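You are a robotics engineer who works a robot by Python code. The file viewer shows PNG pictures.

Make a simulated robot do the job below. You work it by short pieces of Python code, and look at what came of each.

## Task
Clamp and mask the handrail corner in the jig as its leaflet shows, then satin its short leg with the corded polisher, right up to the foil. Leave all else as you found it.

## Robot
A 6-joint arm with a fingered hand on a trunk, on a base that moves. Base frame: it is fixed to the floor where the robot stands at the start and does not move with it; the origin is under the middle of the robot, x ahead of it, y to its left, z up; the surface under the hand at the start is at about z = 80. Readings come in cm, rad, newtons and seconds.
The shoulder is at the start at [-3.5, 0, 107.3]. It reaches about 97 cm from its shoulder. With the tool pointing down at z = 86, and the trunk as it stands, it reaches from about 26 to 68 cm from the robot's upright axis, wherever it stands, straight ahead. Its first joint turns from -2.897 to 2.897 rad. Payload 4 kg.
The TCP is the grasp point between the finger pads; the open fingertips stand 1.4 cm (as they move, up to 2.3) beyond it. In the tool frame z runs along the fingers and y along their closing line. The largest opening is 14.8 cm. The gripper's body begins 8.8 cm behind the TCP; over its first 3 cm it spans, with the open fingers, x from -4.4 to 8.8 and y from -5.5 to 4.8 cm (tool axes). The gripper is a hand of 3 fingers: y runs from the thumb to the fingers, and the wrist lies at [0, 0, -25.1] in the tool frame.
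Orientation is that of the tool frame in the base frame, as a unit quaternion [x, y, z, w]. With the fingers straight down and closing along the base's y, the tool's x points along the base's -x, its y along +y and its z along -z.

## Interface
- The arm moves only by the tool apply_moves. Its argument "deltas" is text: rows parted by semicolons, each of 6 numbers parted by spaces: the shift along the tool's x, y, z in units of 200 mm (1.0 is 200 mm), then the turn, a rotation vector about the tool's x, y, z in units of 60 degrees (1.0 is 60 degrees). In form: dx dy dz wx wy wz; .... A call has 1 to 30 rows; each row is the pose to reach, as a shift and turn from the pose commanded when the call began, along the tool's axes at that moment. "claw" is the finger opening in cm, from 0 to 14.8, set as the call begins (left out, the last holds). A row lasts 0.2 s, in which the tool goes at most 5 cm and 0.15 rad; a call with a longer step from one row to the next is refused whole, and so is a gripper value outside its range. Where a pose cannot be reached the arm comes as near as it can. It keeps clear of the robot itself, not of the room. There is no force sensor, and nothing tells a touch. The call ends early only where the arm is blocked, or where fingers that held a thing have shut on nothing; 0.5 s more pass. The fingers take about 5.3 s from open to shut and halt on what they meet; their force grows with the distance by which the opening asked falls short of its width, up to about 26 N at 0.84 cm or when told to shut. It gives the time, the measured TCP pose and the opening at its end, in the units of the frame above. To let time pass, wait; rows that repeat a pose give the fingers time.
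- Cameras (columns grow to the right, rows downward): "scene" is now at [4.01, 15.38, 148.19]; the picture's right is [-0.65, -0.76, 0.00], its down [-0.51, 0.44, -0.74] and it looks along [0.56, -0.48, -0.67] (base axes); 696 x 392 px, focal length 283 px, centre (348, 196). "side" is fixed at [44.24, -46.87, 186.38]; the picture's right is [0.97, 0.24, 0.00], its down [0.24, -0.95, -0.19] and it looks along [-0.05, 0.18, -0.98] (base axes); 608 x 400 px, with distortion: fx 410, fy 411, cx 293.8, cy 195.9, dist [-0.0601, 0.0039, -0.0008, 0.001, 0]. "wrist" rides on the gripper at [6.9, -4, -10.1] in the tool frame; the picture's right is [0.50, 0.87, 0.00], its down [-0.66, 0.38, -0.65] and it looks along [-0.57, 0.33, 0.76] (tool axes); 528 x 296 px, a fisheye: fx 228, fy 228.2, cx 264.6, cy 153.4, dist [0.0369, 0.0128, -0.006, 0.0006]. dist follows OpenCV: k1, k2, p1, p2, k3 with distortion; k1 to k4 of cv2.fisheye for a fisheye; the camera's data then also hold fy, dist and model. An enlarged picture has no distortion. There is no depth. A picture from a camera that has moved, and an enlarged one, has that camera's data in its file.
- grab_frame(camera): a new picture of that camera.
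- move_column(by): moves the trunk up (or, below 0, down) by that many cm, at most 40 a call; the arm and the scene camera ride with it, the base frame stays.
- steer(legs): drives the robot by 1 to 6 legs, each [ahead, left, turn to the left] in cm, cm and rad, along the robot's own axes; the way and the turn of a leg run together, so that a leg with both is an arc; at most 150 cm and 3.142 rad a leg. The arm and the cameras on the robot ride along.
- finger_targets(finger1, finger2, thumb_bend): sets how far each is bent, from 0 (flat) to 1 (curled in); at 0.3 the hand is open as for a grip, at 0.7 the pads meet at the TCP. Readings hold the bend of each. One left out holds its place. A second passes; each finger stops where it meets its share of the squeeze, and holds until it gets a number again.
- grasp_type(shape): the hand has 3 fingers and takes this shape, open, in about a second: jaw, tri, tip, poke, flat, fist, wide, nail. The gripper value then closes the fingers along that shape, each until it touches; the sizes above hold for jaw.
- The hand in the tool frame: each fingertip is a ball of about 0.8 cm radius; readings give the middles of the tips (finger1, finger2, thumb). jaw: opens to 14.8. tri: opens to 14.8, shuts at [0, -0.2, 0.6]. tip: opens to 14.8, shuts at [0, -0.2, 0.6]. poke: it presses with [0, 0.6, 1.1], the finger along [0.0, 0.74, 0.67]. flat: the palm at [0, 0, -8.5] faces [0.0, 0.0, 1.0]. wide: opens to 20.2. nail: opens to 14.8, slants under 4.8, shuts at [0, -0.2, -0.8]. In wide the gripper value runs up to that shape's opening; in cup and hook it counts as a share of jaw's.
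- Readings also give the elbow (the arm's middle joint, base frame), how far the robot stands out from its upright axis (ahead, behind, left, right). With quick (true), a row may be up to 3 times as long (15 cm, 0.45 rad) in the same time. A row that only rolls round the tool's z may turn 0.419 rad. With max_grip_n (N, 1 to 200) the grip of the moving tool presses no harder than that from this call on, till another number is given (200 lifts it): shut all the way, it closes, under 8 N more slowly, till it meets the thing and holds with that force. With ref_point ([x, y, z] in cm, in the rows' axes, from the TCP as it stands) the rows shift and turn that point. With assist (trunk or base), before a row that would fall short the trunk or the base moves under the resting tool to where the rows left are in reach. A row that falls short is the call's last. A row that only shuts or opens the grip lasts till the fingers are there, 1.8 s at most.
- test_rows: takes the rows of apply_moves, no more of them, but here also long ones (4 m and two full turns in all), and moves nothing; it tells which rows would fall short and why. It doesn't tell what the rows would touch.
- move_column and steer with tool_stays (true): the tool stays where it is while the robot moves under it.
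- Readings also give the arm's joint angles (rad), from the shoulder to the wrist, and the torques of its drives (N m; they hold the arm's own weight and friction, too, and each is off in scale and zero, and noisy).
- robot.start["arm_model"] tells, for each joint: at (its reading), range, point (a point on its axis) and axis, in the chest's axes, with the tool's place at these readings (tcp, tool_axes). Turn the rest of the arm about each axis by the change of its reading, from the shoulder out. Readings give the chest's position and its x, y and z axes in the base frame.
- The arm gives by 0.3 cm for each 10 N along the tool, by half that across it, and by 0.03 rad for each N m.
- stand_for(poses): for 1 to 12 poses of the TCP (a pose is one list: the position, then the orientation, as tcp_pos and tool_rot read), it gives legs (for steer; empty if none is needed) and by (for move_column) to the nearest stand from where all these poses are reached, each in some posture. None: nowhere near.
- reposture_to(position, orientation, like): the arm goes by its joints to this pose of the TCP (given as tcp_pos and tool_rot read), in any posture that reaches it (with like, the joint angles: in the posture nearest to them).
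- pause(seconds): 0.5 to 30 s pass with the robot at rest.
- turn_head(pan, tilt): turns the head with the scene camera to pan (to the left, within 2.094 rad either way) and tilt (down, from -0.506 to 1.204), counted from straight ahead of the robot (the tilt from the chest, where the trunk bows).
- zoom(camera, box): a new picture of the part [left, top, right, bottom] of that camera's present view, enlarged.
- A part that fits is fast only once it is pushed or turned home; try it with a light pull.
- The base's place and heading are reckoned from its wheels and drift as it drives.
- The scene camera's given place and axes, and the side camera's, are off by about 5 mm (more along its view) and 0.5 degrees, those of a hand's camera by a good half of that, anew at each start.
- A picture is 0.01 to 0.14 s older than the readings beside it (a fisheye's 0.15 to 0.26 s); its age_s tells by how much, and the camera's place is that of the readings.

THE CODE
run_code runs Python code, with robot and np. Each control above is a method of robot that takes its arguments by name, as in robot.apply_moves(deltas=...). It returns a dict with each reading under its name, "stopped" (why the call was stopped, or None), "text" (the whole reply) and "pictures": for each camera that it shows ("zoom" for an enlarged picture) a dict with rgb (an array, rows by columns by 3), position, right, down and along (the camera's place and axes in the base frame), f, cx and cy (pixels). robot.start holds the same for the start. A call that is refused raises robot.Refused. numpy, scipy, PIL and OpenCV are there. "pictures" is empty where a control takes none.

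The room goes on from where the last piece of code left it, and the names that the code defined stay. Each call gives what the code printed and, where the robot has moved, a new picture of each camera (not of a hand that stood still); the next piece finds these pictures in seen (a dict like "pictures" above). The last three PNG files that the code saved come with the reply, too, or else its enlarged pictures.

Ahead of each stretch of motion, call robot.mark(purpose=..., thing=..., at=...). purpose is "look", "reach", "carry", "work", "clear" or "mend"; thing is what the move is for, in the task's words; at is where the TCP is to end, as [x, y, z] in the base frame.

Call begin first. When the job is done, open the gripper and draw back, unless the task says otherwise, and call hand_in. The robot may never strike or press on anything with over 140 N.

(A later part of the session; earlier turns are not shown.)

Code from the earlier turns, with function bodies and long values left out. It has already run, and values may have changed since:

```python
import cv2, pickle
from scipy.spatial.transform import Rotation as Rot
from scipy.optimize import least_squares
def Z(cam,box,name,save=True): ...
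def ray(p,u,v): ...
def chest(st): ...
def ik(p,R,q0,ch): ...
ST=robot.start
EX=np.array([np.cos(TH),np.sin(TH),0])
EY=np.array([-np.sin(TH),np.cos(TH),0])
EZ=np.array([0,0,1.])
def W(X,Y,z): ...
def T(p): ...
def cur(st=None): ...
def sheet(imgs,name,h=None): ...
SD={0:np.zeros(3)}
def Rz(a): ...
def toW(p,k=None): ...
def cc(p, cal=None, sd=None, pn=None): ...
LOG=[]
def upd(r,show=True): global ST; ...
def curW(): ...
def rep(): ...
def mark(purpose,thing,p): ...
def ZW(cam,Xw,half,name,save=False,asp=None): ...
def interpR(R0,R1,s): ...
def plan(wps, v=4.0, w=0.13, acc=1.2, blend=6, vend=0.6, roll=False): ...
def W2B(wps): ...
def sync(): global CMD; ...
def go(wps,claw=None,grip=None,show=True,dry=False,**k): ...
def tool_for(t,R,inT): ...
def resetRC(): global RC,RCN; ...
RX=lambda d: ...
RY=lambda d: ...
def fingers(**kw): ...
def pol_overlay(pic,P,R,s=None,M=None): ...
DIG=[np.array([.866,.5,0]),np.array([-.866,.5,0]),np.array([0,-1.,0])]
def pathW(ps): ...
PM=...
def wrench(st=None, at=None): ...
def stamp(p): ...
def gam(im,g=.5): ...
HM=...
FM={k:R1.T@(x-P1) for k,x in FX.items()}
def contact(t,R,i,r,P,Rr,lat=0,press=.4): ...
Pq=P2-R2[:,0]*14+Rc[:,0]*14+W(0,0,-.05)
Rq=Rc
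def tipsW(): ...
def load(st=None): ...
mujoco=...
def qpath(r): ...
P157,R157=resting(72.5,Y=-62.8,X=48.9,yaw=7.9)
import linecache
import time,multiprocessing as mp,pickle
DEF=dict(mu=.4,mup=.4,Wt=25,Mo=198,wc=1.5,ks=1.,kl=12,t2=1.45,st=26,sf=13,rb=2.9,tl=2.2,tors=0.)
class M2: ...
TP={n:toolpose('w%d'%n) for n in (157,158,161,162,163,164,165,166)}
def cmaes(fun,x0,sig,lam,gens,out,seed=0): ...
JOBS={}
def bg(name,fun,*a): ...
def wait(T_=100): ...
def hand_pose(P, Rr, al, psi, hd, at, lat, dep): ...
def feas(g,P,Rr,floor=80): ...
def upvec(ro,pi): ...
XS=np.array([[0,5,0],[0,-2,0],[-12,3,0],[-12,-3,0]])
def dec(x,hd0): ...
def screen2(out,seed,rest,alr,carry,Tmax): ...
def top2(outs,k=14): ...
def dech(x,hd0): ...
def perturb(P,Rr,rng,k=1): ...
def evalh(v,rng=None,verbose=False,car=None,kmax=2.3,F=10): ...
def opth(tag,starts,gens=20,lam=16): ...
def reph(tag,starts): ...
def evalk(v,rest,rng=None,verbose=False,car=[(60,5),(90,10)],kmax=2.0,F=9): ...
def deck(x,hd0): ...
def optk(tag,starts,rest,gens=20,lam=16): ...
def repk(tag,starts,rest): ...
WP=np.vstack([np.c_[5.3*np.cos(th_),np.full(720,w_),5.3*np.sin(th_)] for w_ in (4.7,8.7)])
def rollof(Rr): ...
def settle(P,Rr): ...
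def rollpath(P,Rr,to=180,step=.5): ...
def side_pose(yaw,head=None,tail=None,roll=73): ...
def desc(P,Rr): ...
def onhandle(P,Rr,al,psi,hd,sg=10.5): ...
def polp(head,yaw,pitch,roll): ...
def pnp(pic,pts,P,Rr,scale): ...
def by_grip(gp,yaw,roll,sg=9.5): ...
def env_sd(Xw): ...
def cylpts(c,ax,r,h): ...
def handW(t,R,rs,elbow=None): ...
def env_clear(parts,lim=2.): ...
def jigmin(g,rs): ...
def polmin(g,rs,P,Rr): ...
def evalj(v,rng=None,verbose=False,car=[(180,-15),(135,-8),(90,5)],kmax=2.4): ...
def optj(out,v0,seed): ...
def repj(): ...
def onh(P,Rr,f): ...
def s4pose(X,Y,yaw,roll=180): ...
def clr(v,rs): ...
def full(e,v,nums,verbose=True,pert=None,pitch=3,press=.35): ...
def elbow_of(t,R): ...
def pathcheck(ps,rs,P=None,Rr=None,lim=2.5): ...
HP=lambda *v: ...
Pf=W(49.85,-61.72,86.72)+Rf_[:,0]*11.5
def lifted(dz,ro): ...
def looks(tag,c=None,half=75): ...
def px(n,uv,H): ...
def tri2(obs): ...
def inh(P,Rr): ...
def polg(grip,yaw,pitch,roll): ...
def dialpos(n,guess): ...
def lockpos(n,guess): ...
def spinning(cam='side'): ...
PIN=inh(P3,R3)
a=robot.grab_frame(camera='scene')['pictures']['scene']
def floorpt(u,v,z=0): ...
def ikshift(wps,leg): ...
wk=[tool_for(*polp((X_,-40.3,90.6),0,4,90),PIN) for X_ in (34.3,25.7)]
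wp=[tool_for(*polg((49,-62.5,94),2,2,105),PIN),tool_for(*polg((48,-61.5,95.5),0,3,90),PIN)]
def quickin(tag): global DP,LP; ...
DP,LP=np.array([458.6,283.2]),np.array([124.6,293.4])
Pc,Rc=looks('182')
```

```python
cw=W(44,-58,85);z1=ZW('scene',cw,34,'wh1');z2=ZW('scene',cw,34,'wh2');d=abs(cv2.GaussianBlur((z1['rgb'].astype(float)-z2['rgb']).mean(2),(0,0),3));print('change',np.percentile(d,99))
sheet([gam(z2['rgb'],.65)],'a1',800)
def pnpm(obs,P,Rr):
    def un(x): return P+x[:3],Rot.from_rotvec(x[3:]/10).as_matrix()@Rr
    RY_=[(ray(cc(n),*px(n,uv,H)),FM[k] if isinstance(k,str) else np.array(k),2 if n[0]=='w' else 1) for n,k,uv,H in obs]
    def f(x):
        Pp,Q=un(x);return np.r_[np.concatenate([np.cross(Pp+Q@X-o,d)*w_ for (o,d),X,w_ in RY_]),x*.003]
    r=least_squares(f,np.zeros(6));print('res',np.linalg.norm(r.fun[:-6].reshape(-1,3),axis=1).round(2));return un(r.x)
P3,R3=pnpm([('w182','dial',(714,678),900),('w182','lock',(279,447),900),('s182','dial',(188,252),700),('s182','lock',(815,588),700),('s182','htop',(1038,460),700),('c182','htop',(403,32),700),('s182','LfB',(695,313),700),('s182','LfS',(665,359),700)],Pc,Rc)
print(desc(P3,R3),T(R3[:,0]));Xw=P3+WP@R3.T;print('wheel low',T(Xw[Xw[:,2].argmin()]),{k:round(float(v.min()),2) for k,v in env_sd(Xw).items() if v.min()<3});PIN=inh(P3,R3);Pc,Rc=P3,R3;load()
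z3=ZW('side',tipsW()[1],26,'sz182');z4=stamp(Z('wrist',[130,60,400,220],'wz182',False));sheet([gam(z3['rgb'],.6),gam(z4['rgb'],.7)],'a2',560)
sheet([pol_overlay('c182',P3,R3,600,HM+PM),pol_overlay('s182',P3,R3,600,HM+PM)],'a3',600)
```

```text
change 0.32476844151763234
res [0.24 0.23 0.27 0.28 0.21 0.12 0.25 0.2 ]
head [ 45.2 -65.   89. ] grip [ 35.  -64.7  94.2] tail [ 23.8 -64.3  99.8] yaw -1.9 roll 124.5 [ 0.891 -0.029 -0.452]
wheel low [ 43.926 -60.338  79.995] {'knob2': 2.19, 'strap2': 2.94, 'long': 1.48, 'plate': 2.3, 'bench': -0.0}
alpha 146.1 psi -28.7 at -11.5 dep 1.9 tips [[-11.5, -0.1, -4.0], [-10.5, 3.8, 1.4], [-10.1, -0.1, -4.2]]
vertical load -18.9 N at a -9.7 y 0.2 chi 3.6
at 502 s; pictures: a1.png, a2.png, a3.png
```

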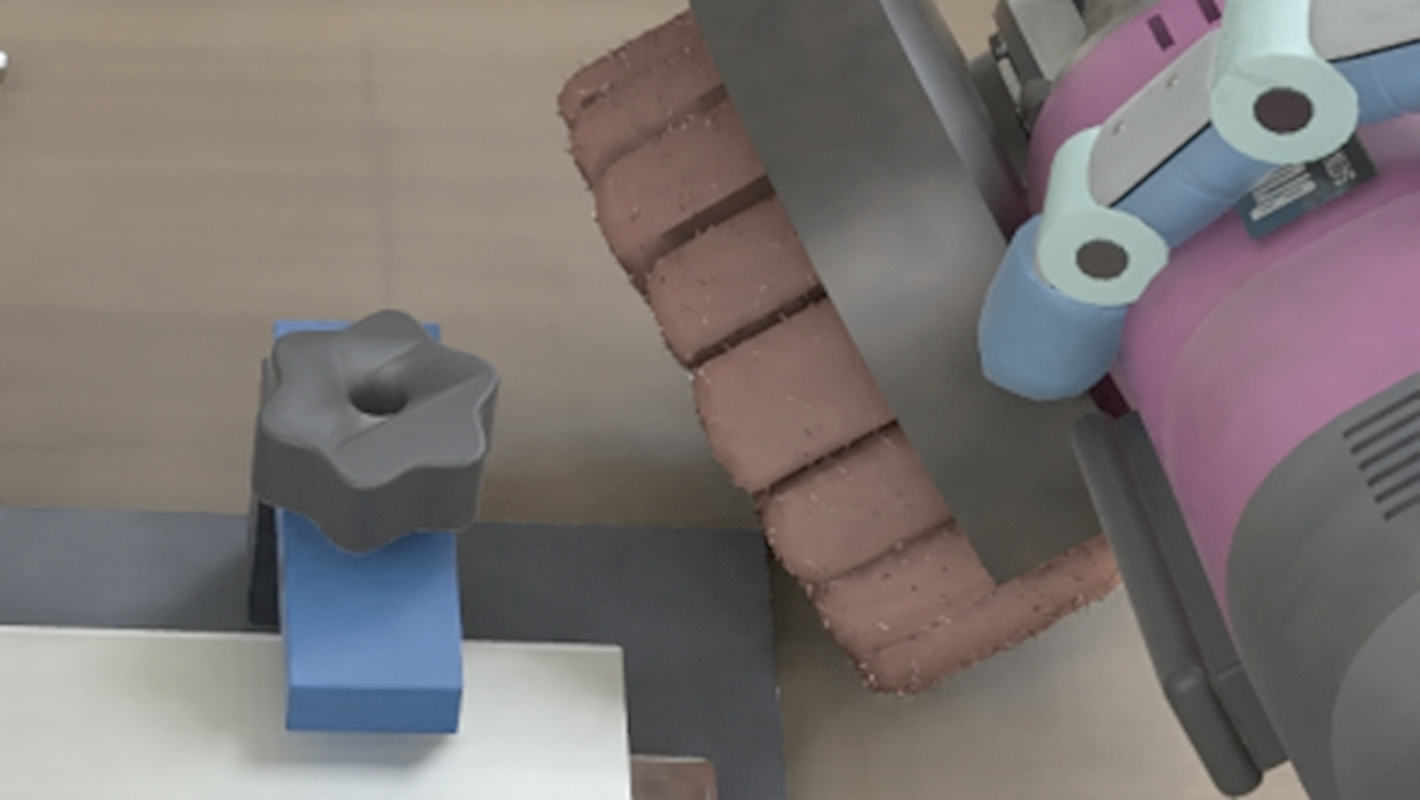

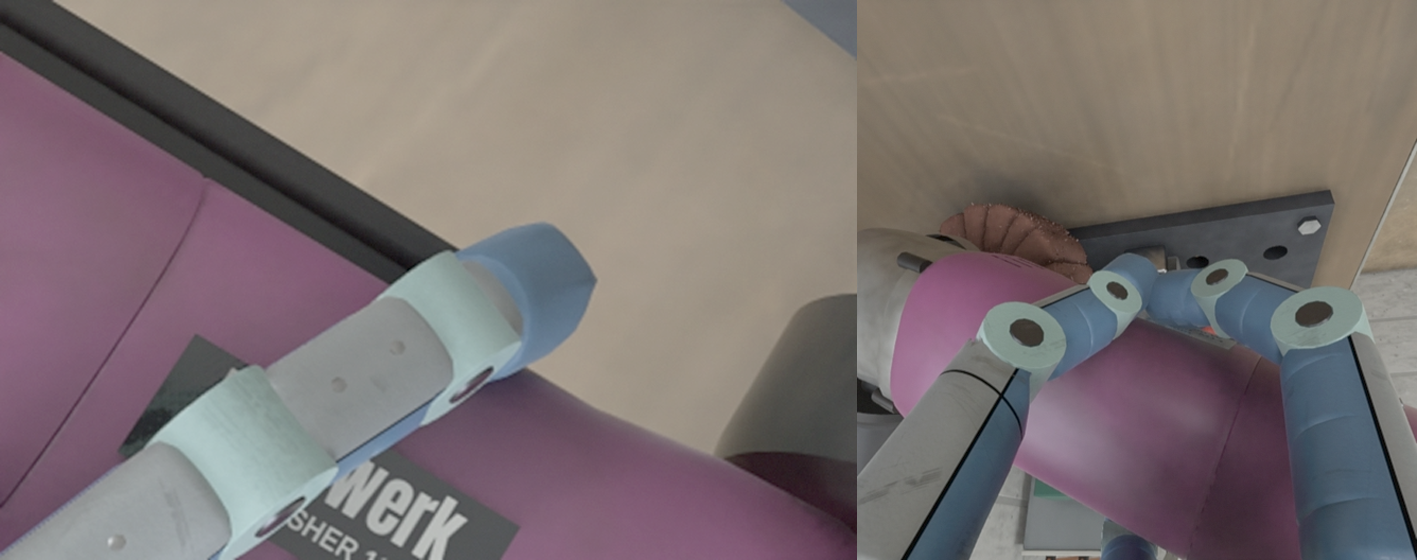

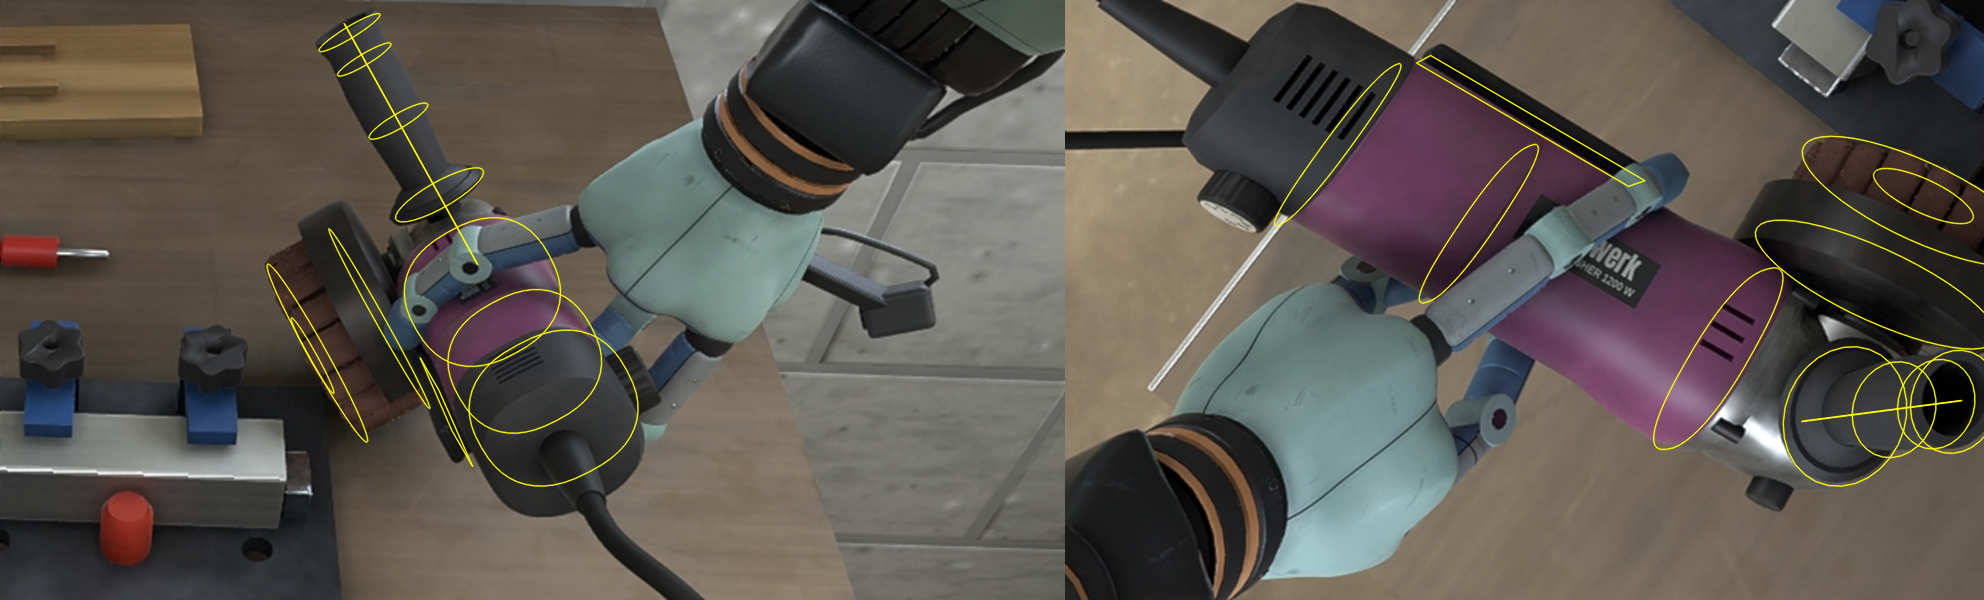

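```python
P182,R182=Pc.copy(),Rc.copy()
for i,s in enumerate(LOG):
    if s['time_s']>447:
        tp=np.array(s['fingertips']);print(i,s['time_s'],s['bend'],'r',[round(float(tp[k]@DIG[k]),2) for k in range(3)],'lat',[round(float(np.cross(DIG[k],tp[k])[2]),2) for k in range(3)],'z',tp[:,2].tolist())
src=''.join(linecache.cache[M2.step.__code__.co_filename][2]);src=src[src.index('class M2'):src.index('TP={')]
src=src.replace('class M2','class M3').replace('dict(DEF,**kw)','dict(DEF3,**kw)').replace('kp="{35*k}" forcerange="-3 3"','kp="{p["ka"]}" forcerange="-{p["t1"]} {p["t1"]}"').replace('kp="{6*k}"','kp="{p["kb"]}"').replace('kp="{3*k}"','kp="{p["kb"]/2}"')
src=src.replace('range="0 .004" stiffness="900" springref="-.0027"','range="0 {p[\'trav\']/100}" stiffness="{p[\'fp\']/(p[\'trav\']*1.5)*100}" springref="{-p[\'trav\']*.005}"').replace('size=".0097"','size="{.0097*p[\'fr\']}"').replace('size=".0086"','size="{.0086*p[\'fr\']}"')
src+='''
    def cmd(s,nums):
        tp=(s.d.site_xpos[s.ts]*100-s.h[0])@s.h[1]
        for i,n in enumerate(nums):
            if n is not None: s.num[i]=n;s.u[i]+=s.p['rst']*(np.clip(tp[i]@DIG[i],0,10.9)-s.u[i]);s.d.ctrl[3*i:3*i+3]=qpath(s.u[i])
'''
DEF3=dict(DEF,Wt=23.6,Mo=188,ka=35,kb=6,t1=3,trav=.55,fp=7,fr=1,rst=1,mu=.5,mup=.5,wc=1.5);exec(src)
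IX={round(s['time_s'],1):i for i,s in enumerate(LOG)}
def tposeL(i,k): s=LOG[i];return toW(np.array(s['tcp_pos']),k),Rz(SD[k][2])@Rot.from_quat(s['tool_rot']).as_matrix()
G177=tposeL(IX[449.9],3);GC=tposeL(IX[451.2],3);G178=tposeL(IX[454.6],3);G179=tposeL(IX[469.2],3);G180=tposeL(IX[490.1],3);G181=tposeL(IX[492.6],4);G182=tposeL(IX[500.2],4)
S4real=s4pose(*T(Pf)[:2],14.3)
def replay3(off=(0,0,0,0,0,0,0),verbose=False,ret=False,**kw):
    M=M3(**kw);M.m.geom_size[M.m.geom('tail').id,0]=.0325;e=[]
    def add(r,n):
        e.append(np.log1p(r**2/4).sum()*2.5)
        if verbose: M.show(str(n));print('      resid',r.round(1).tolist())
    def tips(o,i): return (o['tt']-np.array(LOG[i]['fingertips'])).ravel()/np.tile([.3,.3,.2],3)
    def cmp(n):
        o=M.obs();O=OBS0[n];add(np.r_[(o['al']-O[0])/2.5,(o['psi']-O[1])/1.5,(o['tp'][:,2]-O[2])/.25,(o['load']-O[3])/1.5,(o['mr']-O[4])/12,tips(o,O[5])],n)
    def cmp2(n,al,psi,i,k=1): o=M.obs();add(np.r_[(o['al']-al)/2/k,(o['psi']-psi)/1.5/k,tips(o,i)],n)
    if not ret:
        M.place(TP[161],(Pq+W(-.1+off[3],-.05+off[0],-.05),Rq),[8.1,6.9,4.15]);M.step(.2);M.step(.2,TP[162]);M.cmd([None,2.69,3.26]);M.step(1.4);M.step(.6,TP[163])
        for n in (164,165): M.step(1,TP[n]);M.step(.2);cmp(n)
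        M.cmd([None,.3,.3]);M.step(1,TP[166]);cmp(166)
        M.place(TP[157],(P157+W(off[2],off[1],0),R157),[6.95,6.93,6.9]);M.step(.2);M.num[2]=.5;M.step(1.4);M.step(1.2,TP[158]);M.step(.4);cmp(158)
    M.place((G177[0]+W(off[4],off[5],off[6]-.1),G177[1]),(S4real[0]+EZ*.01,S4real[1]),[7,5.56,7]);M.num[[0,2]]=4.5;M.step(.9);M.cmd([0,.8,0]);d_=W(off[4],off[5],off[6]-.1)
    M.step(1.2,(GC[0]+d_,GC[1]));o=M.obs();add(np.r_[tips(o,IX[451.2]),(o['load']+12)/4],'closed')
    M.step(.6);M.step(1.4,G178);cmp2(178,107.3,-1.9,IX[454.6]);M.step(.7,(G178[0]+EZ*2.5,G178[1]));M.step(1.6,G179);cmp2(179,109.2,-6,IX[469.2]);M.step(1.2,G180);M.step(1.4,G181);cmp2(181,109,-8,IX[492.6])
    M.cmd([None,0,None]);M.step(1.4,G182);cmp2(182,146,-28.7,IX[500.2],3)
    return M if ret else e
OBS0={158:(101,-8,[.64,-.94,.78],17.3,21,207),164:(77,26,[3.4,-2.5,-1.07],17.7,18,216),165:(70,21.6,[3.3,-2.3,0],20.3,30,217),166:(67.8,21,[3.35,-2.38,.02],19,38,218)}
t0=time.time();print(np.round(replay3(verbose=True,ka=30,kb=8,t2=2.5,st=22,sf=12,wc=1.),1),time.time()-t0)
```

```text
235 448.5 [0.3, 0.44, 0.31] r [8.16, 5.56, 8.25] lat [-0.0, 0.01, 0.01] z [0.67, 0.66, 0.57]
236 449.9 [0.49, 0.44, 0.52] r [4.65, 5.56, 4.53] lat [-0.01, 0.01, -0.01] z [0.79, 0.66, 0.64]
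237 451.2 [0.66, 0.44, 0.68] r [1.74, 5.47, 1.37] lat [-0.17, -0.23, -0.01] z [0.32, 1.08, 0.68]
238 454.6 [0.69, 0.41, 0.7] r [1.22, 6.23, 0.49] lat [-0.15, -0.92, -0.01] z [0.21, 0.9, 0.65]
239 469.2 [0.7, 0.4, 0.7] r [1.19, 6.05, 0.67] lat [-0.22, -0.66, -0.03] z [0.12, 0.85, 0.75]
240 481.2 [0.7, 0.4, 0.7] r [1.19, 6.05, 0.67] lat [-0.22, -0.66, -0.03] z [0.12, 0.85, 0.75]
241 486.6 [0.7, 0.4, 0.7] r [1.19, 6.05, 0.67] lat [-0.22, -0.66, -0.03] z [0.12, 0.85, 0.75]
242 490.1 [0.7, 0.4, 0.7] r [1.19, 6.21, 0.64] lat [-0.22, -0.47, -0.08] z [0.12, 0.98, 0.78]
243 492.6 [0.7, 0.4, 0.7] r [1.23, 6.2, 0.64] lat [-0.13, -0.42, -0.08] z [0.08, 0.87, 0.78]
244 500.2 [0.71, 0.38, 0.7] r [0.88, 6.69, 0.23] lat [0.52, -0.26, 0.02] z [-0.03, 0.62, 0.75]
164 headz 83.70 roll 73 al 89 psi 26.3 pad 0.55 [[-22.4, 0.7, 3.6], [-13.5, 4.1, -1.2], [-13.2, -3.5, -1.3]] r [8.21, 4.05, 4.6] z [0.6, 0.9, 0.9]
      {'head-bench': '1/0.50', 'bench-wheel': '5/0.14', 'd0-barrel': '4/0.46', 'd1-paddle': '12/0.50', 'd2-barrel': '18/0.50'}
      resid [4.8, 0.2, 0.8, 5.1, -0.7, 0.2, -2.0, -1.5, -0.8, 1.2, 0.8, 0.8, 0.4, 0.0, -1.7, 0.4]
165 headz 83.88 roll 75 al 90 psi 23.5 pad 0.55 [[-22.7, 0.6, 3.6], [-13.7, 4.1, -0.6], [-13.1, -3.6, -0.9]] r [8.15, 3.94, 4.8] z [0.6, 0.9, 1.0]
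      {'bench-wheel': '6/0.33', 'd0-barrel': '2/0.50', 'd1-paddle': '12/0.50', 'd2-barrel': '20/0.49'}
      resid [8.1, 1.3, 1.3, 6.9, -3.7, -2.1, -3.7, -1.8, -0.2, 0.8, 1.9, 0.6, 0.4, 0.0, -1.8, 0.4]
166 headz 83.70 roll 73 al 88 psi 24.9 pad 0.56 [[-22.2, 0.4, 4.7], [-13.5, 4.1, 0.2], [-12.8, -3.7, 0.0]] r [8.1, 3.99, 4.83] z [0.6, 1.0, 1.0]
      {'head-bench': '1/0.50', 'bench-wheel': '8/0.50', 'd1-paddle': '15/0.33', 'd2-barrel': '23/0.49'}
      resid [8.1, 2.6, 5.3, 10.1, -0.1, -2.7, -4.4, -1.3, -1.3, 1.1, 2.2, 0.3, 0.4, -0.1, -2.1, -1.0]
158 headz 83.65 roll 72 al 103 psi -6.7 pad 0.56 [[-5.8, -3.8, 0.1], [-17.4, -3.5, -1.3], [-11.7, 4.1, 0.4]] r [7.43, 7.49, 3.01] z [0.6, 0.6, 1.3]
      {'head-bench': '3/0.42', 'd0-neck': '16/0.49', 'd1-barrel': '14/0.06', 'd2-paddle': '22/0.49'}
      resid [0.8, 0.9, -2.3, -1.4, -1.5, 1.9, 0.3, -1.4, 0.9, 0.1, 0.2, 0.2, 0.7, -0.1, 0.3, 1.6]
closed headz 89.81 roll -178 al 110 psi 8.8 pad 0.56 [[-13.7, -0.7, -5.9], [-12.4, 4.3, -4.2], [-12.0, -0.3, -6.0]] r [1.2, 4.46, 0.86] z [0.7, 0.7, 0.7]
      {'bench-wheel': '9/0.40', 'p0-barrel': '12/0.50', 'p1-barrel': '8/0.50', 'm1-paddle': '17/0.07'}
      resid [-1.2, -1.4, 2.0, 2.7, -2.0, -1.7, 0.0, 1.7, 0.0, 6.8]
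178 headz 92.53 roll 166 al 107 psi 3.9 pad 0.57 [[-12.9, -1.2, -5.8], [-12.2, 4.4, -4.2], [-12.3, -0.4, -5.6]] r [0.85, 4.94, -0.02] z [0.7, 0.8, 0.7]
      {'p0-barrel': '14/0.32', 'm1-paddle': '37/0.41'}
      resid [-0.1, 3.9, -0.4, -1.7, 2.6, 3.1, -3.2, -0.4, -0.0, 1.7, 0.2]
179 headz 89.22 roll 113 al 103 psi -21.6 pad 0.58 [[-10.8, -1.6, -5.4], [-10.6, 4.4, -4.1], [-10.6, -1.2, -5.3]] r [0.28, 5.48, 0.23] z [0.7, 0.8, 0.7]
      {'palm-barrel': '17/0.41', 'p0-barrel': '17/0.48', 'm1-paddle': '53/0.33', 'm2-barrel': '25/0.41'}
      resid [-3.0, -10.4, -2.1, -2.5, 2.7, 1.3, -1.6, -0.1, 0.1, 1.5, -0.1]
181 headz 91.75 roll 83 al 103 psi -21.6 pad 0.58 [[-10.8, -1.5, -5.3], [-10.5, 4.3, -4.1], [-10.5, -1.2, -5.3]] r [0.01, 5.59, 0.45] z [0.7, 0.9, 0.9]
      {'palm-barrel': '9/0.36', 'p0-barrel': '13/0.47', 'm1-paddle': '48/0.33', 'm2-barrel': '38/0.33'}
      resid [-3.2, -9.1, -3.0, -3.0, 3.1, 1.1, -2.2, -0.0, -0.2, 0.6, 0.4]
182 headz 87.81 roll 113 al 136 psi -37.2 pad 0.56 [[-10.6, 0.4, -4.2], [-10.8, 4.8, 0.3], [-9.9, 0.0, -4.4]] r [-0.0, 6.29, 0.75] z [0.7, 0.6, 1.0]
      {'bench-wheel': '4/0.50', 'palm-barrel': '2/0.50', 'd1-paddle': '14/0.49', 'm2-barrel': '20/0.50'}
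      resid [-1.6, -1.9, -1.7, -3.0, 3.5, 1.0, -0.8, 0.1, -0.1, -1.7, 1.3]
[16.8 30.1 36.8  9.8 16.9 15.6 21.2 22.6 13.8] 0.769294023513794
at 502 s; pictures: none, as the robot has not moved
```

```python
src=src.replace('contype="2" conaffinity="5"','contype="2" conaffinity="7"');exec(src)
NM3=['mu','mup','wc','ka','kb','kl','t1','t2','st','sf','rb','trav','fp','fr','Mo']
LO3=np.array([.35,1,0,12,2,7,1.5,1.1,13,8,2.8,.4,3,.85,178]+[-.25,-.25,-.3,-.4,-.3,-.3,-.3]);HI3=np.array([1.0,1.8,2.6,70,20,22,5,3,30,20,3.15,.8,12,1.25,198]+[.25,.25,.3,.4,.3,.5,.3])
def unpack3(x):
    v=LO3+(HI3-LO3)*np.clip(x,0,1);kw=dict(zip(NM3,v));kw['mup']*=kw['mu'];return kw,v[15:]
def cost3(x): kw,off=unpack3(x);return sum(replay3(off,**kw))
x0=(np.r_[.55,1.15,1.,38,8,13,3.5,2.4,20,12,2.93,.55,7,1.05,185,np.zeros(7)]-LO3)/(HI3-LO3)
bg('a',cmaes,cost3,x0,.17,26,42,'c3a.pk',1);bg('b',cmaes,cost3,x0,.2,26,42,'c3b.pk',2)
wait(295)
def rep3():
    for n in 'ab':
        H,m_,sg_=pickle.load(open('c3%s.pk'%n,'rb'));print(n,len(H),JOBS[n].is_alive());H.sort(key=lambda h:h[0])
        for h in H[:3]: kw,off=unpack3(h[1]);print('%.1f'%h[0],{k:round(float(v),2) for k,v in kw.items()},off.round(2))
rep3()
```

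```text
a 338 True
121.9 {'mu': 0.47, 'mup': 0.66, 'wc': 0.64, 'ka': 30.79, 'kb': 7.5, 'kl': 14.37, 't1': 2.89, 't2': 3.0, 'st': 22.02, 'sf': 10.7, 'rb': 2.8, 'trav': 0.43, 'fp': 7.92, 'fr': 1.2, 'Mo': 184.68} [-0.19  0.07 -0.05 -0.12  0.01 -0.04  0.1 ]
136.1 {'mu': 0.38, 'mup': 0.45, 'wc': 0.39, 'ka': 47.96, 'kb': 11.39, 'kl': 14.22, 't1': 3.38, 't2': 2.13, 'st': 18.08, 'sf': 12.69, 'rb': 2.8, 'trav': 0.47, 'fp': 10.67, 'fr': 1.2, 'Mo': 183.91} [-0.19  0.   -0.04 -0.4  -0.08  0.01  0.11]
137.9 {'mu': 0.47, 'mup': 0.58, 'wc': 0.29, 'ka': 49.49, 'kb': 9.14, 'kl': 16.04, 't1': 3.12, 't2': 2.82, 'st': 20.37, 'sf': 9.82, 'rb': 2.86, 'trav': 0.4, 'fp': 12.0, 'fr': 1.25, 'Mo': 183.32} [-0.14 -0.02 -0.13 -0.14 -0.22 -0.01  0.08]
b 312 True
121.5 {'mu': 0.35, 'mup': 0.39, 'wc': 0.75, 'ka': 54.79, 'kb': 20.0, 'kl': 14.7, 't1': 2.74, 't2': 2.68, 'st': 20.62, 'sf': 15.92, 'rb': 2.93, 'trav': 0.41, 'fp': 5.8, 'fr': 1.25, 'Mo': 180.9} [ 0.17 -0.13 -0.11  0.21 -0.15  0.09  0.08]
124.4 {'mu': 0.35, 'mup': 0.43, 'wc': 0.41, 'ka': 32.52, 'kb': 12.2, 'kl': 22.0, 't1': 3.76, 't2': 2.96, 'st': 22.23, 'sf': 15.61, 'rb': 2.96, 'trav': 0.4, 'fp': 4.47, 'fr': 1.25, 'Mo': 179.92} [ 0.11 -0.15 -0.21  0.4  -0.24 -0.14  0.03]
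130.6 {'mu': 0.35, 'mup': 0.43, 'wc': 0.97, 'ka': 39.79, 'kb': 14.87, 'kl': 19.58, 't1': 3.43, 't2': 3.0, 'st': 18.17, 'sf': 18.57, 'rb': 2.87, 'trav': 0.43, 'fp': 3.66, 'fr': 1.23, 'Mo': 179.38} [ 0.2  -0.17 -0.06  0.4  -0.18  0.08  0.08]
at 502 s; pictures: none, as the robot has not moved
```

```python
wait(295)
```

```text
at 502 s; pictures: none, as the robot has not moved
```

```python
wait(295);rep3()
H=sorted(pickle.load(open('c3a.pk','rb'))[0]+pickle.load(open('c3b.pk','rb'))[0],key=lambda h:h[0]);kw,off=unpack3(H[0][1]);print(np.round(replay3(off,True,**kw),1))
```

```text
a 1092 False
118.2 {'mu': 0.6, 'mup': 0.6, 'wc': 0.0, 'ka': 42.38, 'kb': 10.38, 'kl': 14.47, 't1': 4.27, 't2': 3.0, 'st': 17.34, 'sf': 10.64, 'rb': 2.8, 'trav': 0.5, 'fp': 12.0, 'fr': 1.25, 'Mo': 181.89} [-0.08 -0.02 -0.1  -0.1  -0.3  -0.3   0.17]
119.3 {'mu': 0.54, 'mup': 0.54, 'wc': 0.0, 'ka': 50.86, 'kb': 8.55, 'kl': 16.55, 't1': 3.54, 't2': 2.69, 'st': 15.13, 'sf': 10.07, 'rb': 2.84, 'trav': 0.64, 'fp': 8.33, 'fr': 1.25, 'Mo': 185.07} [ 0.13  0.08 -0.03 -0.1  -0.3  -0.3   0.  ]
120.1 {'mu': 0.63, 'mup': 0.66, 'wc': 0.0, 'ka': 53.03, 'kb': 6.58, 'kl': 16.48, 't1': 3.61, 't2': 2.67, 'st': 13.0, 'sf': 8.66, 'rb': 2.83, 'trav': 0.63, 'fp': 8.95, 'fr': 1.21, 'Mo': 186.67} [ 0.13  0.04  0.02  0.02 -0.3  -0.3   0.01]
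b 1092 False
99.2 {'mu': 0.39, 'mup': 0.5, 'wc': 0.79, 'ka': 48.27, 'kb': 12.43, 'kl': 20.14, 't1': 4.75, 't2': 3.0, 'st': 22.39, 'sf': 16.15, 'rb': 2.93, 'trav': 0.4, 'fp': 7.0, 'fr': 1.25, 'Mo': 178.45} [ 0.25 -0.12 -0.04  0.22 -0.3   0.44  0.28]
99.5 {'mu': 0.35, 'mup': 0.45, 'wc': 0.85, 'ka': 37.93, 'kb': 13.51, 'kl': 20.8, 't1': 4.67, 't2': 3.0, 'st': 22.5, 'sf': 18.24, 'rb': 2.94, 'trav': 0.4, 'fp': 7.32, 'fr': 1.23, 'Mo': 178.99} [ 0.25 -0.1  -0.13  0.31 -0.3   0.46  0.3 ]
99.7 {'mu': 0.45, 'mup': 0.57, 'wc': 0.75, 'ka': 39.35, 'kb': 11.11, 'kl': 19.45, 't1': 4.69, 't2': 3.0, 'st': 21.57, 'sf': 14.83, 'rb': 2.93, 'trav': 0.42, 'fp': 6.49, 'fr': 1.25, 'Mo': 181.32} [ 0.25 -0.18 -0.05  0.2  -0.3   0.46  0.3 ]
164 headz 83.70 roll 63 al 77 psi 26.7 pad 0.40 [[-22.6, 0.6, 3.7], [-13.5, 3.8, -2.0], [-13.4, -3.7, -0.5]] r [8.22, 4.57, 4.28] z [0.6, 0.8, 0.9]
      {'head-bench': '5/0.40', 'd0-barrel': '5/0.36', 'd1-paddle': '17/0.48', 'd2-barrel': '22/0.39'}
      resid [0.2, 0.5, 1.1, 1.9, 2.3, 0.8, -0.3, -1.4, -0.9, 1.2, -1.0, 1.2, -0.1, 0.0, -0.6, 0.2]
165 headz 83.68 roll 55 al 68 psi 23.2 pad 0.40 [[-22.7, 0.7, 3.7], [-13.5, 3.6, -2.1], [-12.9, -3.7, 0.5]] r [8.26, 4.56, 4.38] z [0.6, 0.8, 0.9]
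      {'head-bench': '5/0.40', 'd0-barrel': '4/0.34', 'd1-paddle': '17/0.40', 'd2-barrel': '24/0.39'}
      resid [-0.8, 1.1, 1.4, 0.9, 2.0, -1.3, -1.2, -1.5, -0.2, 0.6, -0.3, 0.9, -0.1, 0.0, -0.4, 0.2]
166 headz 83.70 roll 56 al 69 psi 25.5 pad 0.41 [[-22.0, 0.7, 4.9], [-13.1, 4.2, -1.3], [-12.6, -3.4, 1.3]] r [8.1, 4.94, 4.29] z [0.6, 0.9, 0.9]
      {'head-bench': '10/0.40', 'd1-paddle': '21/0.29', 'd2-barrel': '26/0.28'}
      resid [0.4, 3.0, 6.1, 4.5, 5.3, -3.6, -1.4, -1.3, -1.3, 1.1, -0.8, 1.4, -0.1, -0.1, -0.3, -1.4]
158 headz 83.64 roll 67 al 98 psi -8.3 pad 0.41 [[-5.6, -3.8, 0.5], [-17.3, -3.6, -1.2], [-11.6, 4.3, 0.4]] r [7.32, 7.26, 3.67] z [0.6, 0.6, 1.0]
      {'head-bench': '5/0.38', 'd0-neck': '17/0.38', 'm1-barrel': '6/0.29', 'd1-barrel': '10/0.32', 'd2-paddle': '23/0.49'}
      resid [-1.2, -0.2, -0.4, -1.0, -1.6, 0.6, 0.0, -0.9, -0.8, 0.4, 0.2, -1.3, 1.0, -0.1, -1.9, 0.3]
closed headz 89.87 roll 175 al 104 psi 4.6 pad 0.43 [[-13.8, -2.0, -4.9], [-12.2, 4.7, -3.2], [-11.1, -1.5, -5.1]] r [1.89, 5.67, 1.44] z [0.7, 0.6, 0.8]
      {'tail-bench': '4/0.18', 'bench-wheel': '16/0.11', 'm0-barrel': '16/0.30', 'm1-paddle': '43/0.39', 'm2-barrel': '25/0.39'}
      resid [0.9, -0.6, 2.1, -0.7, 0.2, -2.4, 0.0, -0.2, 0.8, 3.8]
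178 headz 91.62 roll 165 al 107 psi -3.3 pad 0.44 [[-12.7, -1.5, -5.3], [-11.7, 5.1, -3.1], [-11.0, -1.1, -5.3]] r [1.17, 6.09, 0.92] z [0.7, 0.6, 0.9]
      {'p0-barrel': '18/0.28', 'm0-barrel': '2/0.33', 'm1-paddle': '65/0.17', 'm2-barrel': '29/0.18'}
      resid [-0.1, -0.9, 0.4, -1.0, 2.6, -0.3, -1.4, -1.4, -0.0, -1.4, 1.4]
179 headz 92.18 roll 117 al 108 psi -5.1 pad 0.44 [[-12.6, -1.5, -5.3], [-11.5, 5.1, -3.1], [-10.9, -1.1, -5.4]] r [1.14, 6.06, 1.09] z [0.7, 0.6, 0.9]
      {'p0-barrel': '21/0.39', 'm1-paddle': '65/0.04', 'm2-barrel': '47/0.18'}
      resid [-0.7, 0.6, 0.3, -0.9, 2.7, -0.7, -1.2, -1.2, 0.1, -1.4, 0.9]
181 headz 94.40 roll 88 al 107 psi -6.0 pad 0.44 [[-12.6, -1.4, -5.4], [-11.4, 5.1, -3.1], [-10.8, -1.2, -5.4]] r [0.97, 6.14, 1.22] z [0.7, 0.6, 1.0]
      {'p0-barrel': '20/0.35', 'm1-paddle': '64/0.07', 'm2-barrel': '58/0.11'}
      resid [-0.8, 1.3, -0.2, -1.4, 3.2, -0.6, -1.4, -1.2, -0.2, -1.9, 1.2]
182 headz 88.17 roll 117 al 140 psi -37.3 pad 0.40 [[-10.6, 0.9, -4.2], [-10.1, 4.5, 0.9], [-9.4, -0.0, -4.5]] r [0.29, 6.38, 1.14] z [0.8, 0.6, 1.1]
      {'bench-wheel': '2/0.40', 'palm-barrel': '6/0.39', 'm0-barrel': '4/0.27', 'd0-d2': '8/0.08', 'm1-barrel': '15/0.39', 'd1-paddle': '8/0.48', 'm2-barrel': '25/0.35'}
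      resid [-1.1, -1.9, -1.3, -1.7, 4.2, 0.8, -0.7, -0.1, -0.1, -3.0, 1.8]
[ 8.6  7.7 28.1  7.1  9.4  7.7  6.9  9.9 13.8]
at 502 s; pictures: none, as the robot has not moved
```

```python
Hb_=sorted(pickle.load(open('c3b.pk','rb'))[0],key=lambda h:h[0]);Ha_=sorted(pickle.load(open('c3a.pk','rb'))[0],key=lambda h:h[0])
ENS3=[dict(unpack3(Hb_[0][1])[0],wc=1.2,Mo=188),dict(unpack3(Hb_[2][1])[0],wc=1.9,Mo=188),dict(unpack3(Ha_[1][1])[0],wc=.6,mu=.48,mup=.48)]
def mk(e,prop=''):
    M=M3(prop=prop,**e);M.m.geom_size[M.m.geom('tail').id,0]=.0325;return M
MS3=[mk(e) for e in ENS3];SR=s4pose(58,-66,3)
def capM(M,tests,kmax=2.6,verbose=False,lim=2.6):
    m,d=M.m,M.d;g0=m.opt.gravity.copy();m.geom_pos[0,2]=0;dv=m.body_dofadr[M.pb];m.dof_damping[dv:dv+6]=[5,5,5,.02,.02,.02];res=[];U=EZ.copy();Pp,Q0=M.pol();X0=Pp+XS@Q0.T
    def err(): Pp,Q=M.pol();return (np.linalg.norm(Pp+XS@Q.T-X0,axis=1)/[lim,lim,1.5,1.5]).max()
    for j,(ro,pi,Fw) in enumerate(tests):
        U1=M.pol()[1]@upvec(ro,pi);U0=U
        def ext(s,f): u=U0*(1-f)+U1*f;m.opt.gravity[:]=-9.81*u/np.linalg.norm(u)
        M.ext=ext;M.step(.5 if U0@U1<.99 else .06);U=U1;e0=err()
        if verbose: M.show('at %s e=%.2f'%((ro,pi,Fw),e0))
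        if e0>1: res+=[1/e0**.5]*(len(tests)-j);break
        st=(d.qpos.copy(),d.ctrl.copy(),M.u.copy());tx=np.cross(Q0[:,1],U);tx/=max(np.linalg.norm(tx),1e-6);cap=kmax;n=0
        for k in np.arange(.3 if Fw else 1.1,kmax+.01,.15 if Fw else .1):
            n+=1;dk=.15 if Fw else .1
            def ext(s,f):
                kk=k-dk+dk*f;m.opt.gravity[:]=-9.81*(1 if Fw else kk)*U
                if Fw:
                    Pq_,Q=s.pol();Fv=kk*Fw*(U+tx*.5*np.sin((n+f)*np.pi/2));r_=(Pq_+Q[:,1]*6.3-U*5.3)/100-d.xipos[s.pb];x=d.xfrc_applied[s.pb];x[:3]=Fv;mujoco.mju_cross(x[3:],r_,Fv)
            M.ext=ext;M.step(.12);e=err()
            if d.qpos[-1]*100<M.p['trav']-.02: cap=k-dk;break
            if e>1: cap=k-dk+dk*(1-e0)/(e-e0);break
            e0=e
        if verbose: M.show('end %.2f'%cap)
        res.append(cap);d.xfrc_applied[:]=0;d.qpos[:],d.ctrl[:],M.u[:]=st;d.qvel[:]=0;mujoco.mj_forward(m,d)
    m.opt.gravity[:]=g0;m.geom_pos[0,2]=.8;m.dof_damping[dv:dv+6]=0;M.ext=None;return res
TESTS=[(125,3,0),(90,5,0),(90,5,7)]
def grasp3(M,v,rng=None,verbose=False,tests=TESTS):
    P,Rr=SR;g=hand_pose(*(perturb(P,Rr,rng,.8) if rng else (P,Rr)),*v[:6]);r1=min(feas(g,P,Rr)[1][1]+.7,8)
    M.place(g,(P+EZ*.01,Rr),[7.5,r1,7.5]);M.num[[0,2]]=v[6],v[7];M.step(1.0);M.cmd(v[8:11]);M.step(1.5)
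    if verbose: M.show('closed')
    M.step(1.0,(g[0]+EZ*6,g[1]));o=M.obs()
    if abs(o['psi']-v[1])>25 or o['pad']<M.p['trav']-.02: return [.4]*len(tests)
    return capM(M,tests,verbose=verbose)
ML=np.array([100,-28,92,-13.5,-2.5,2.8,3,3,-.1,-.1,-.1]);MH=np.array([150,22,150,-9,1.5,5.0,7.5,7.5,3,3,3])
def evalm(v,rng=None,verbose=False):
    g=hand_pose(*SR,*v[:6]);pen,rs=feas(g,*SR,80.25);pm=polmin(g,[8.2,rs[1]+.5,8.2],*SR);c=contact(*g,1,rs[1],*SR,press=0)
    pen+=max(0,.25-pm[0])+max(0,.25-pm[2])+max(0,.45-pm[3])+max(0,c['dp']-.15)+max(0,c['ap']+11.2)
    if pen>0: return -pen,None
    C=[]
    for M in MS3:
        C.append(grasp3(M,v,rng,verbose))
        if min(C[0])<.9 and not verbose: return min(C[0])*.8,(rs,np.array(C))
    C=np.array(C);return float(np.mean(np.maximum(C,.05)**-3.)**(-1/3)),(rs,C)
vold=np.array([108.5,6.5,122.6,-11.95,-1.25,4.5,4.5,4.5,0,.8,0]);t0=time.time();print(evalm(vold),time.time()-t0)
def optm(out,v0,seed,gens=26):
    rng=np.random.default_rng(seed);cmaes(lambda x:-evalm(ML+(MH-ML)*x,rng)[0],(np.array(v0)-ML)/(MH-ML),.1,22,gens,out,seed)
bg('a',optm,'om_a.pk',vold,1);bg('b',optm,'om_b.pk',[116,-12,122,-11.6,-1.3,4.0,4.5,4.5,.3,.8,.3],2)
wait(280)
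def repm(fs=('om_a.pk','om_b.pk')):
    for fn in fs:
        H,m_,sg_=pickle.load(open(fn,'rb'));md=-np.median([h[0] for h in H[-44:]]);H.sort(key=lambda h:h[0])
        for x in (np.clip(m_,0,1),H[0][1],H[1][1]):
            v=ML+(MH-ML)*x;s,o=evalm(v);print(len(H),'%.2f med %.2f'%(s,md),v.round(2).tolist(),o and (o[0].round(1).tolist(),o[1].T.round(2).tolist()))
repm()
```

```text
(2.3030178365460263, (array([3.7, 4.6, 2.1]), array([[2.354, 2.6  , 2.358],
       [2.577, 2.6  , 2.403],
       [1.821, 2.6  , 2.045]]))) 1.1884417533874512
572 2.30 med 2.04 [103.67, 6.79, 122.72, -11.56, -1.22, 3.9, 4.01, 3.38, 0.01, 0.6, -0.09] ([4.3, 4.9, 2.2], [[2.6, 2.6, 2.23], [2.6, 2.6, 2.6], [2.03, 2.06, 1.99]])
572 2.33 med 2.04 [102.13, 8.01, 124.63, -11.54, -1.2, 4.05, 3.98, 3.48, -0.01, 0.77, -0.07] ([5.0, 4.8, 1.7], [[2.6, 2.6, 2.12], [2.6, 2.6, 2.23], [2.08, 2.46, 2.07]])
572 2.37 med 2.04 [107.84, 6.06, 122.96, -11.72, -1.06, 4.07, 4.18, 3.73, -0.02, 0.65, -0.1] ([4.8, 4.6, 2.4], [[2.6, 2.6, 2.29], [2.6, 2.6, 2.6], [2.09, 2.43, 1.98]])
572 1.98 med 1.72 [113.76, -21.78, 115.62, -12.38, -1.49, 3.55, 4.75, 4.64, 0.11, 0.51, 0.27] ([1.1, 5.4, 4.6], [[2.12, 2.5, 1.88], [2.6, 2.6, 2.6], [1.82, 1.88, 1.42]])
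572 2.01 med 1.72 [112.53, -23.36, 115.04, -12.37, -1.38, 3.44, 4.81, 4.97, -0.1, 0.55, 0.22] ([1.3, 5.3, 5.1], [[2.18, 2.48, 1.94], [2.6, 2.6, 2.6], [1.83, 1.9, 1.45]])
572 1.90 med 1.72 [112.39, -20.92, 114.9, -12.32, -1.59, 3.55, 4.89, 4.7, 0.15, 0.59, 0.46] ([0.9, 5.6, 4.5], [[2.07, 2.4, 1.91], [2.6, 2.6, 2.6], [1.46, 1.85, 1.43]])
at 502 s; pictures: none, as the robot has not moved
```

```python
def onwheel(X,Y,yaw,pitch,roll):
    Q=Rz(np.radians(yaw))@RY(pitch)@RX(-roll)@np.c_[EX,EZ,-EY];return W(X,Y,80-(WP@Q.T)[:,2].min()),Q
PIN182=inh(P182,R182)
def start182(e,muw=.4,dz=0):
    M=mk(e);M.m.geom_friction[M.m.geom('wheel').id,0]=muw;g=curW();P=P182+EZ*(80.0-(P182+WP@R182.T)[:,2].min());M.place((g[0]+EZ*dz,g[1]),(P,R182),[1.0,6.7,.7]);M.u=np.array([.3,5.6,0.]);M.num=np.array([0.,0,0]);dv=M.m.body_dofadr[M.pb]
    for i in range(3): M.d.ctrl[3*i:3*i+3]=qpath(M.u[i])
    M.m.dof_damping[dv:dv+6]=[3000,3000,3000,20,20,20];M.step(.5);M.m.dof_damping[dv:dv+6]=0;M.step(.4);return M
def runpath(M,ps):
    for g in ps:
        h0=M.h
        for f in (.2,.4,.6,.8,1): M.step(.04,(h0[0]*(1-f)+g[0]*f,interpR(h0[1],g[1],f)))
def brief3(M): o=M.obs();P,Rr=M.pol();return 'al%.0f psi%.0f load%.0f pad%.2f %s'%(o['al']%360,o['psi'],o['load'],o['pad'],desc(P,Rr))
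def planA(seq,**kw): return pathW(plan(W2B([tool_for(*s_,PIN182) for s_ in seq]),**kw))
seqA=[onwheel(44.2,-66.6,-3,14,116),onwheel(48,-70,-6,0,112),onwheel(59,-77,-12,-9,114),onwheel(58.8,-77,-12,-12.3,114)]
psA=planA(seqA,v=1.2,w=.06,acc=.3,vend=.25,blend=[3,3,.5]);print(len(psA))
for muw in (.4,1.):
    for e in ENS3:
        M=start182(e,muw);print(muw,brief3(M))
        for k in range(0,len(psA),9): runpath(M,psA[k:k+9]);print('     ',brief3(M))
```

```text
alpha 146.1 psi -28.7 at -11.5 dep 1.9 tips [[-11.5, -0.1, -4.0], [-10.5, 3.8, 1.4], [-10.1, -0.1, -4.2]]
28
0.4 al144 psi-29 load14 pad-0.00 head [ 45.3 -64.8  88.9] grip [ 34.9 -65.2  93.9] tail [ 23.6 -65.6  99.3] yaw 2.2 roll 123.2
      al140 psi-34 load8 pad-0.00 head [ 45.1 -66.1  88.1] grip [ 33.9 -67.1  90.3] tail [ 21.7 -68.1  92.8] yaw 4.9 roll 111.7
      al116 psi-47 load20 pad-0.00 head [ 52.8 -70.1  85.3] grip [ 41.5 -71.6  86.7] tail [ 29.2 -73.3  88.1] yaw 7.6 roll 90.0
      al113 psi-46 load13 pad-0.00 head [ 59.2 -74.   85.3] grip [ 47.7 -74.8  85.2] tail [ 35.3 -75.7  85.1] yaw 4.2 roll 90.0
      al113 psi-46 load14 pad-0.00 head [ 59.2 -74.   85.3] grip [ 47.7 -74.8  85. ] tail [ 35.3 -75.7  84.8] yaw 4.2 roll 90.0
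0.4 al145 psi-29 load14 pad-0.00 head [ 45.3 -64.8  88.9] grip [ 34.9 -65.1  93.9] tail [ 23.6 -65.5  99.3] yaw 1.9 roll 123.6
      al141 psi-32 load7 pad-0.00 head [ 45.2 -66.3  88.2] grip [ 33.9 -67.1  90.3] tail [ 21.6 -68.   92.6] yaw 4.1 roll 113.1
      al117 psi-46 load12 pad-0.00 head [ 52.8 -70.1  85.4] grip [ 41.5 -71.6  86.7] tail [ 29.2 -73.2  88.1] yaw 7.6 roll 90.6
      al113 psi-46 load13 pad-0.00 head [ 59.1 -73.8  85.3] grip [ 47.7 -74.8  85.1] tail [ 35.2 -75.8  85. ] yaw 4.6 roll 90.0
      al113 psi-46 load13 pad-0.00 head [ 59.1 -73.9  85.3] grip [ 47.7 -74.8  85. ] tail [ 35.2 -75.8  84.6] yaw 4.5 roll 90.0
0.4 al144 psi-29 load15 pad-0.00 head [ 45.3 -65.   88.9] grip [ 34.9 -65.2  93.9] tail [ 23.7 -65.4  99.4] yaw 1.3 roll 122.7
      al138 psi-35 load8 pad-0.00 head [ 45.1 -66.1  87.8] grip [ 33.9 -67.2  90.4] tail [ 21.8 -68.4  93.1] yaw 5.7 roll 109.5
      al112 psi-49 load18 pad-0.00 head [ 52.7 -70.   84.9] grip [ 41.5 -71.7  86.7] tail [ 29.3 -73.5  88.5] yaw 8.5 roll 85.6
      al105 psi-49 load13 pad-0.00 head [ 59.1 -73.6  84.6] grip [ 47.7 -74.8  85.1] tail [ 35.2 -76.1  85.6] yaw 6.0 roll 82.2
      al105 psi-49 load13 pad-0.00 head [ 59.1 -73.6  84.6] grip [ 47.7 -74.8  84.9] tail [ 35.2 -76.1  85.3] yaw 5.9 roll 82.3
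1.0 al146 psi-28 load1 pad-0.00 head [ 45.2 -65.   89. ] grip [ 34.8 -65.1  94. ] tail [ 23.6 -65.2  99.4] yaw 0.6 roll 124.3
      al143 psi-38 load-6 pad-0.00 head [ 44.  -66.5  88.2] grip [ 32.9 -67.6  91.4] tail [ 21.  -68.7  94.9] yaw 5.5 roll 113.7
      al137 psi-38 load23 pad-0.00 head [ 51.4 -72.4  87.7] grip [ 39.9 -72.4  87.9] tail [ 27.4 -72.4  88.1] yaw 0.1 roll 107.4
      al135 psi-37 load7 pad-0.00 head [ 57.3 -76.2  87.6] grip [ 45.9 -75.5  86.3] tail [ 33.5 -74.8  84.9] yaw -3.4 roll 107.4
      al135 psi-37 load6 pad-0.00 head [ 57.2 -76.2  87.6] grip [ 45.8 -75.5  86.2] tail [ 33.5 -74.8  84.6] yaw -3.4 roll 107.3
1.0 al146 psi-28 load2 pad-0.00 head [ 45.2 -64.9  89. ] grip [ 34.8 -65.1  94. ] tail [ 23.6 -65.2  99.3] yaw 0.7 roll 124.3
      al144 psi-37 load-8 pad-0.00 head [ 43.9 -66.5  88.3] grip [ 32.8 -67.5  91.3] tail [ 20.8 -68.7  94.6] yaw 5.6 roll 114.3
      al135 psi-39 load-5 pad-0.00 head [ 50.9 -72.2  87.5] grip [ 39.4 -72.3  87.8] tail [ 26.9 -72.5  88.2] yaw 0.9 roll 105.9
      al132 psi-38 load5 pad-0.00 head [ 56.8 -75.9  87.4] grip [ 45.4 -75.4  86.2] tail [ 32.9 -74.9  84.9] yaw -2.5 roll 105.4
      al132 psi-38 load6 pad-0.00 head [ 56.7 -76.   87.4] grip [ 45.3 -75.4  86. ] tail [ 32.9 -74.9  84.5] yaw -2.5 roll 105.3
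1.0 al145 psi-29 load-1 pad-0.00 head [ 45.2 -65.1  88.9] grip [ 34.9 -65.1  94. ] tail [ 23.6 -65.1  99.4] yaw 0.1 roll 123.5
      al143 psi-38 load-4 pad-0.00 head [ 44.  -66.5  88.2] grip [ 33.  -67.7  91.4] tail [ 21.  -68.9  94.8] yaw 5.9 roll 113.5
      al136 psi-39 load24 pad-0.00 head [ 51.4 -72.3  87.5] grip [ 39.9 -72.4  87.9] tail [ 27.4 -72.5  88.3] yaw 0.5 roll 106.1
      al133 psi-39 load10 pad-0.00 head [ 57.3 -76.1  87.4] grip [ 45.9 -75.5  86.3] tail [ 33.5 -74.9  85.1] yaw -2.9 roll 105.4
      al133 psi-38 load10 pad-0.00 head [ 57.3 -76.1  87.4] grip [ 45.9 -75.6  86.1] tail [ 33.5 -74.9  84.8] yaw -3.0 roll 105.3
at 502 s; pictures: none, as the robot has not moved
```

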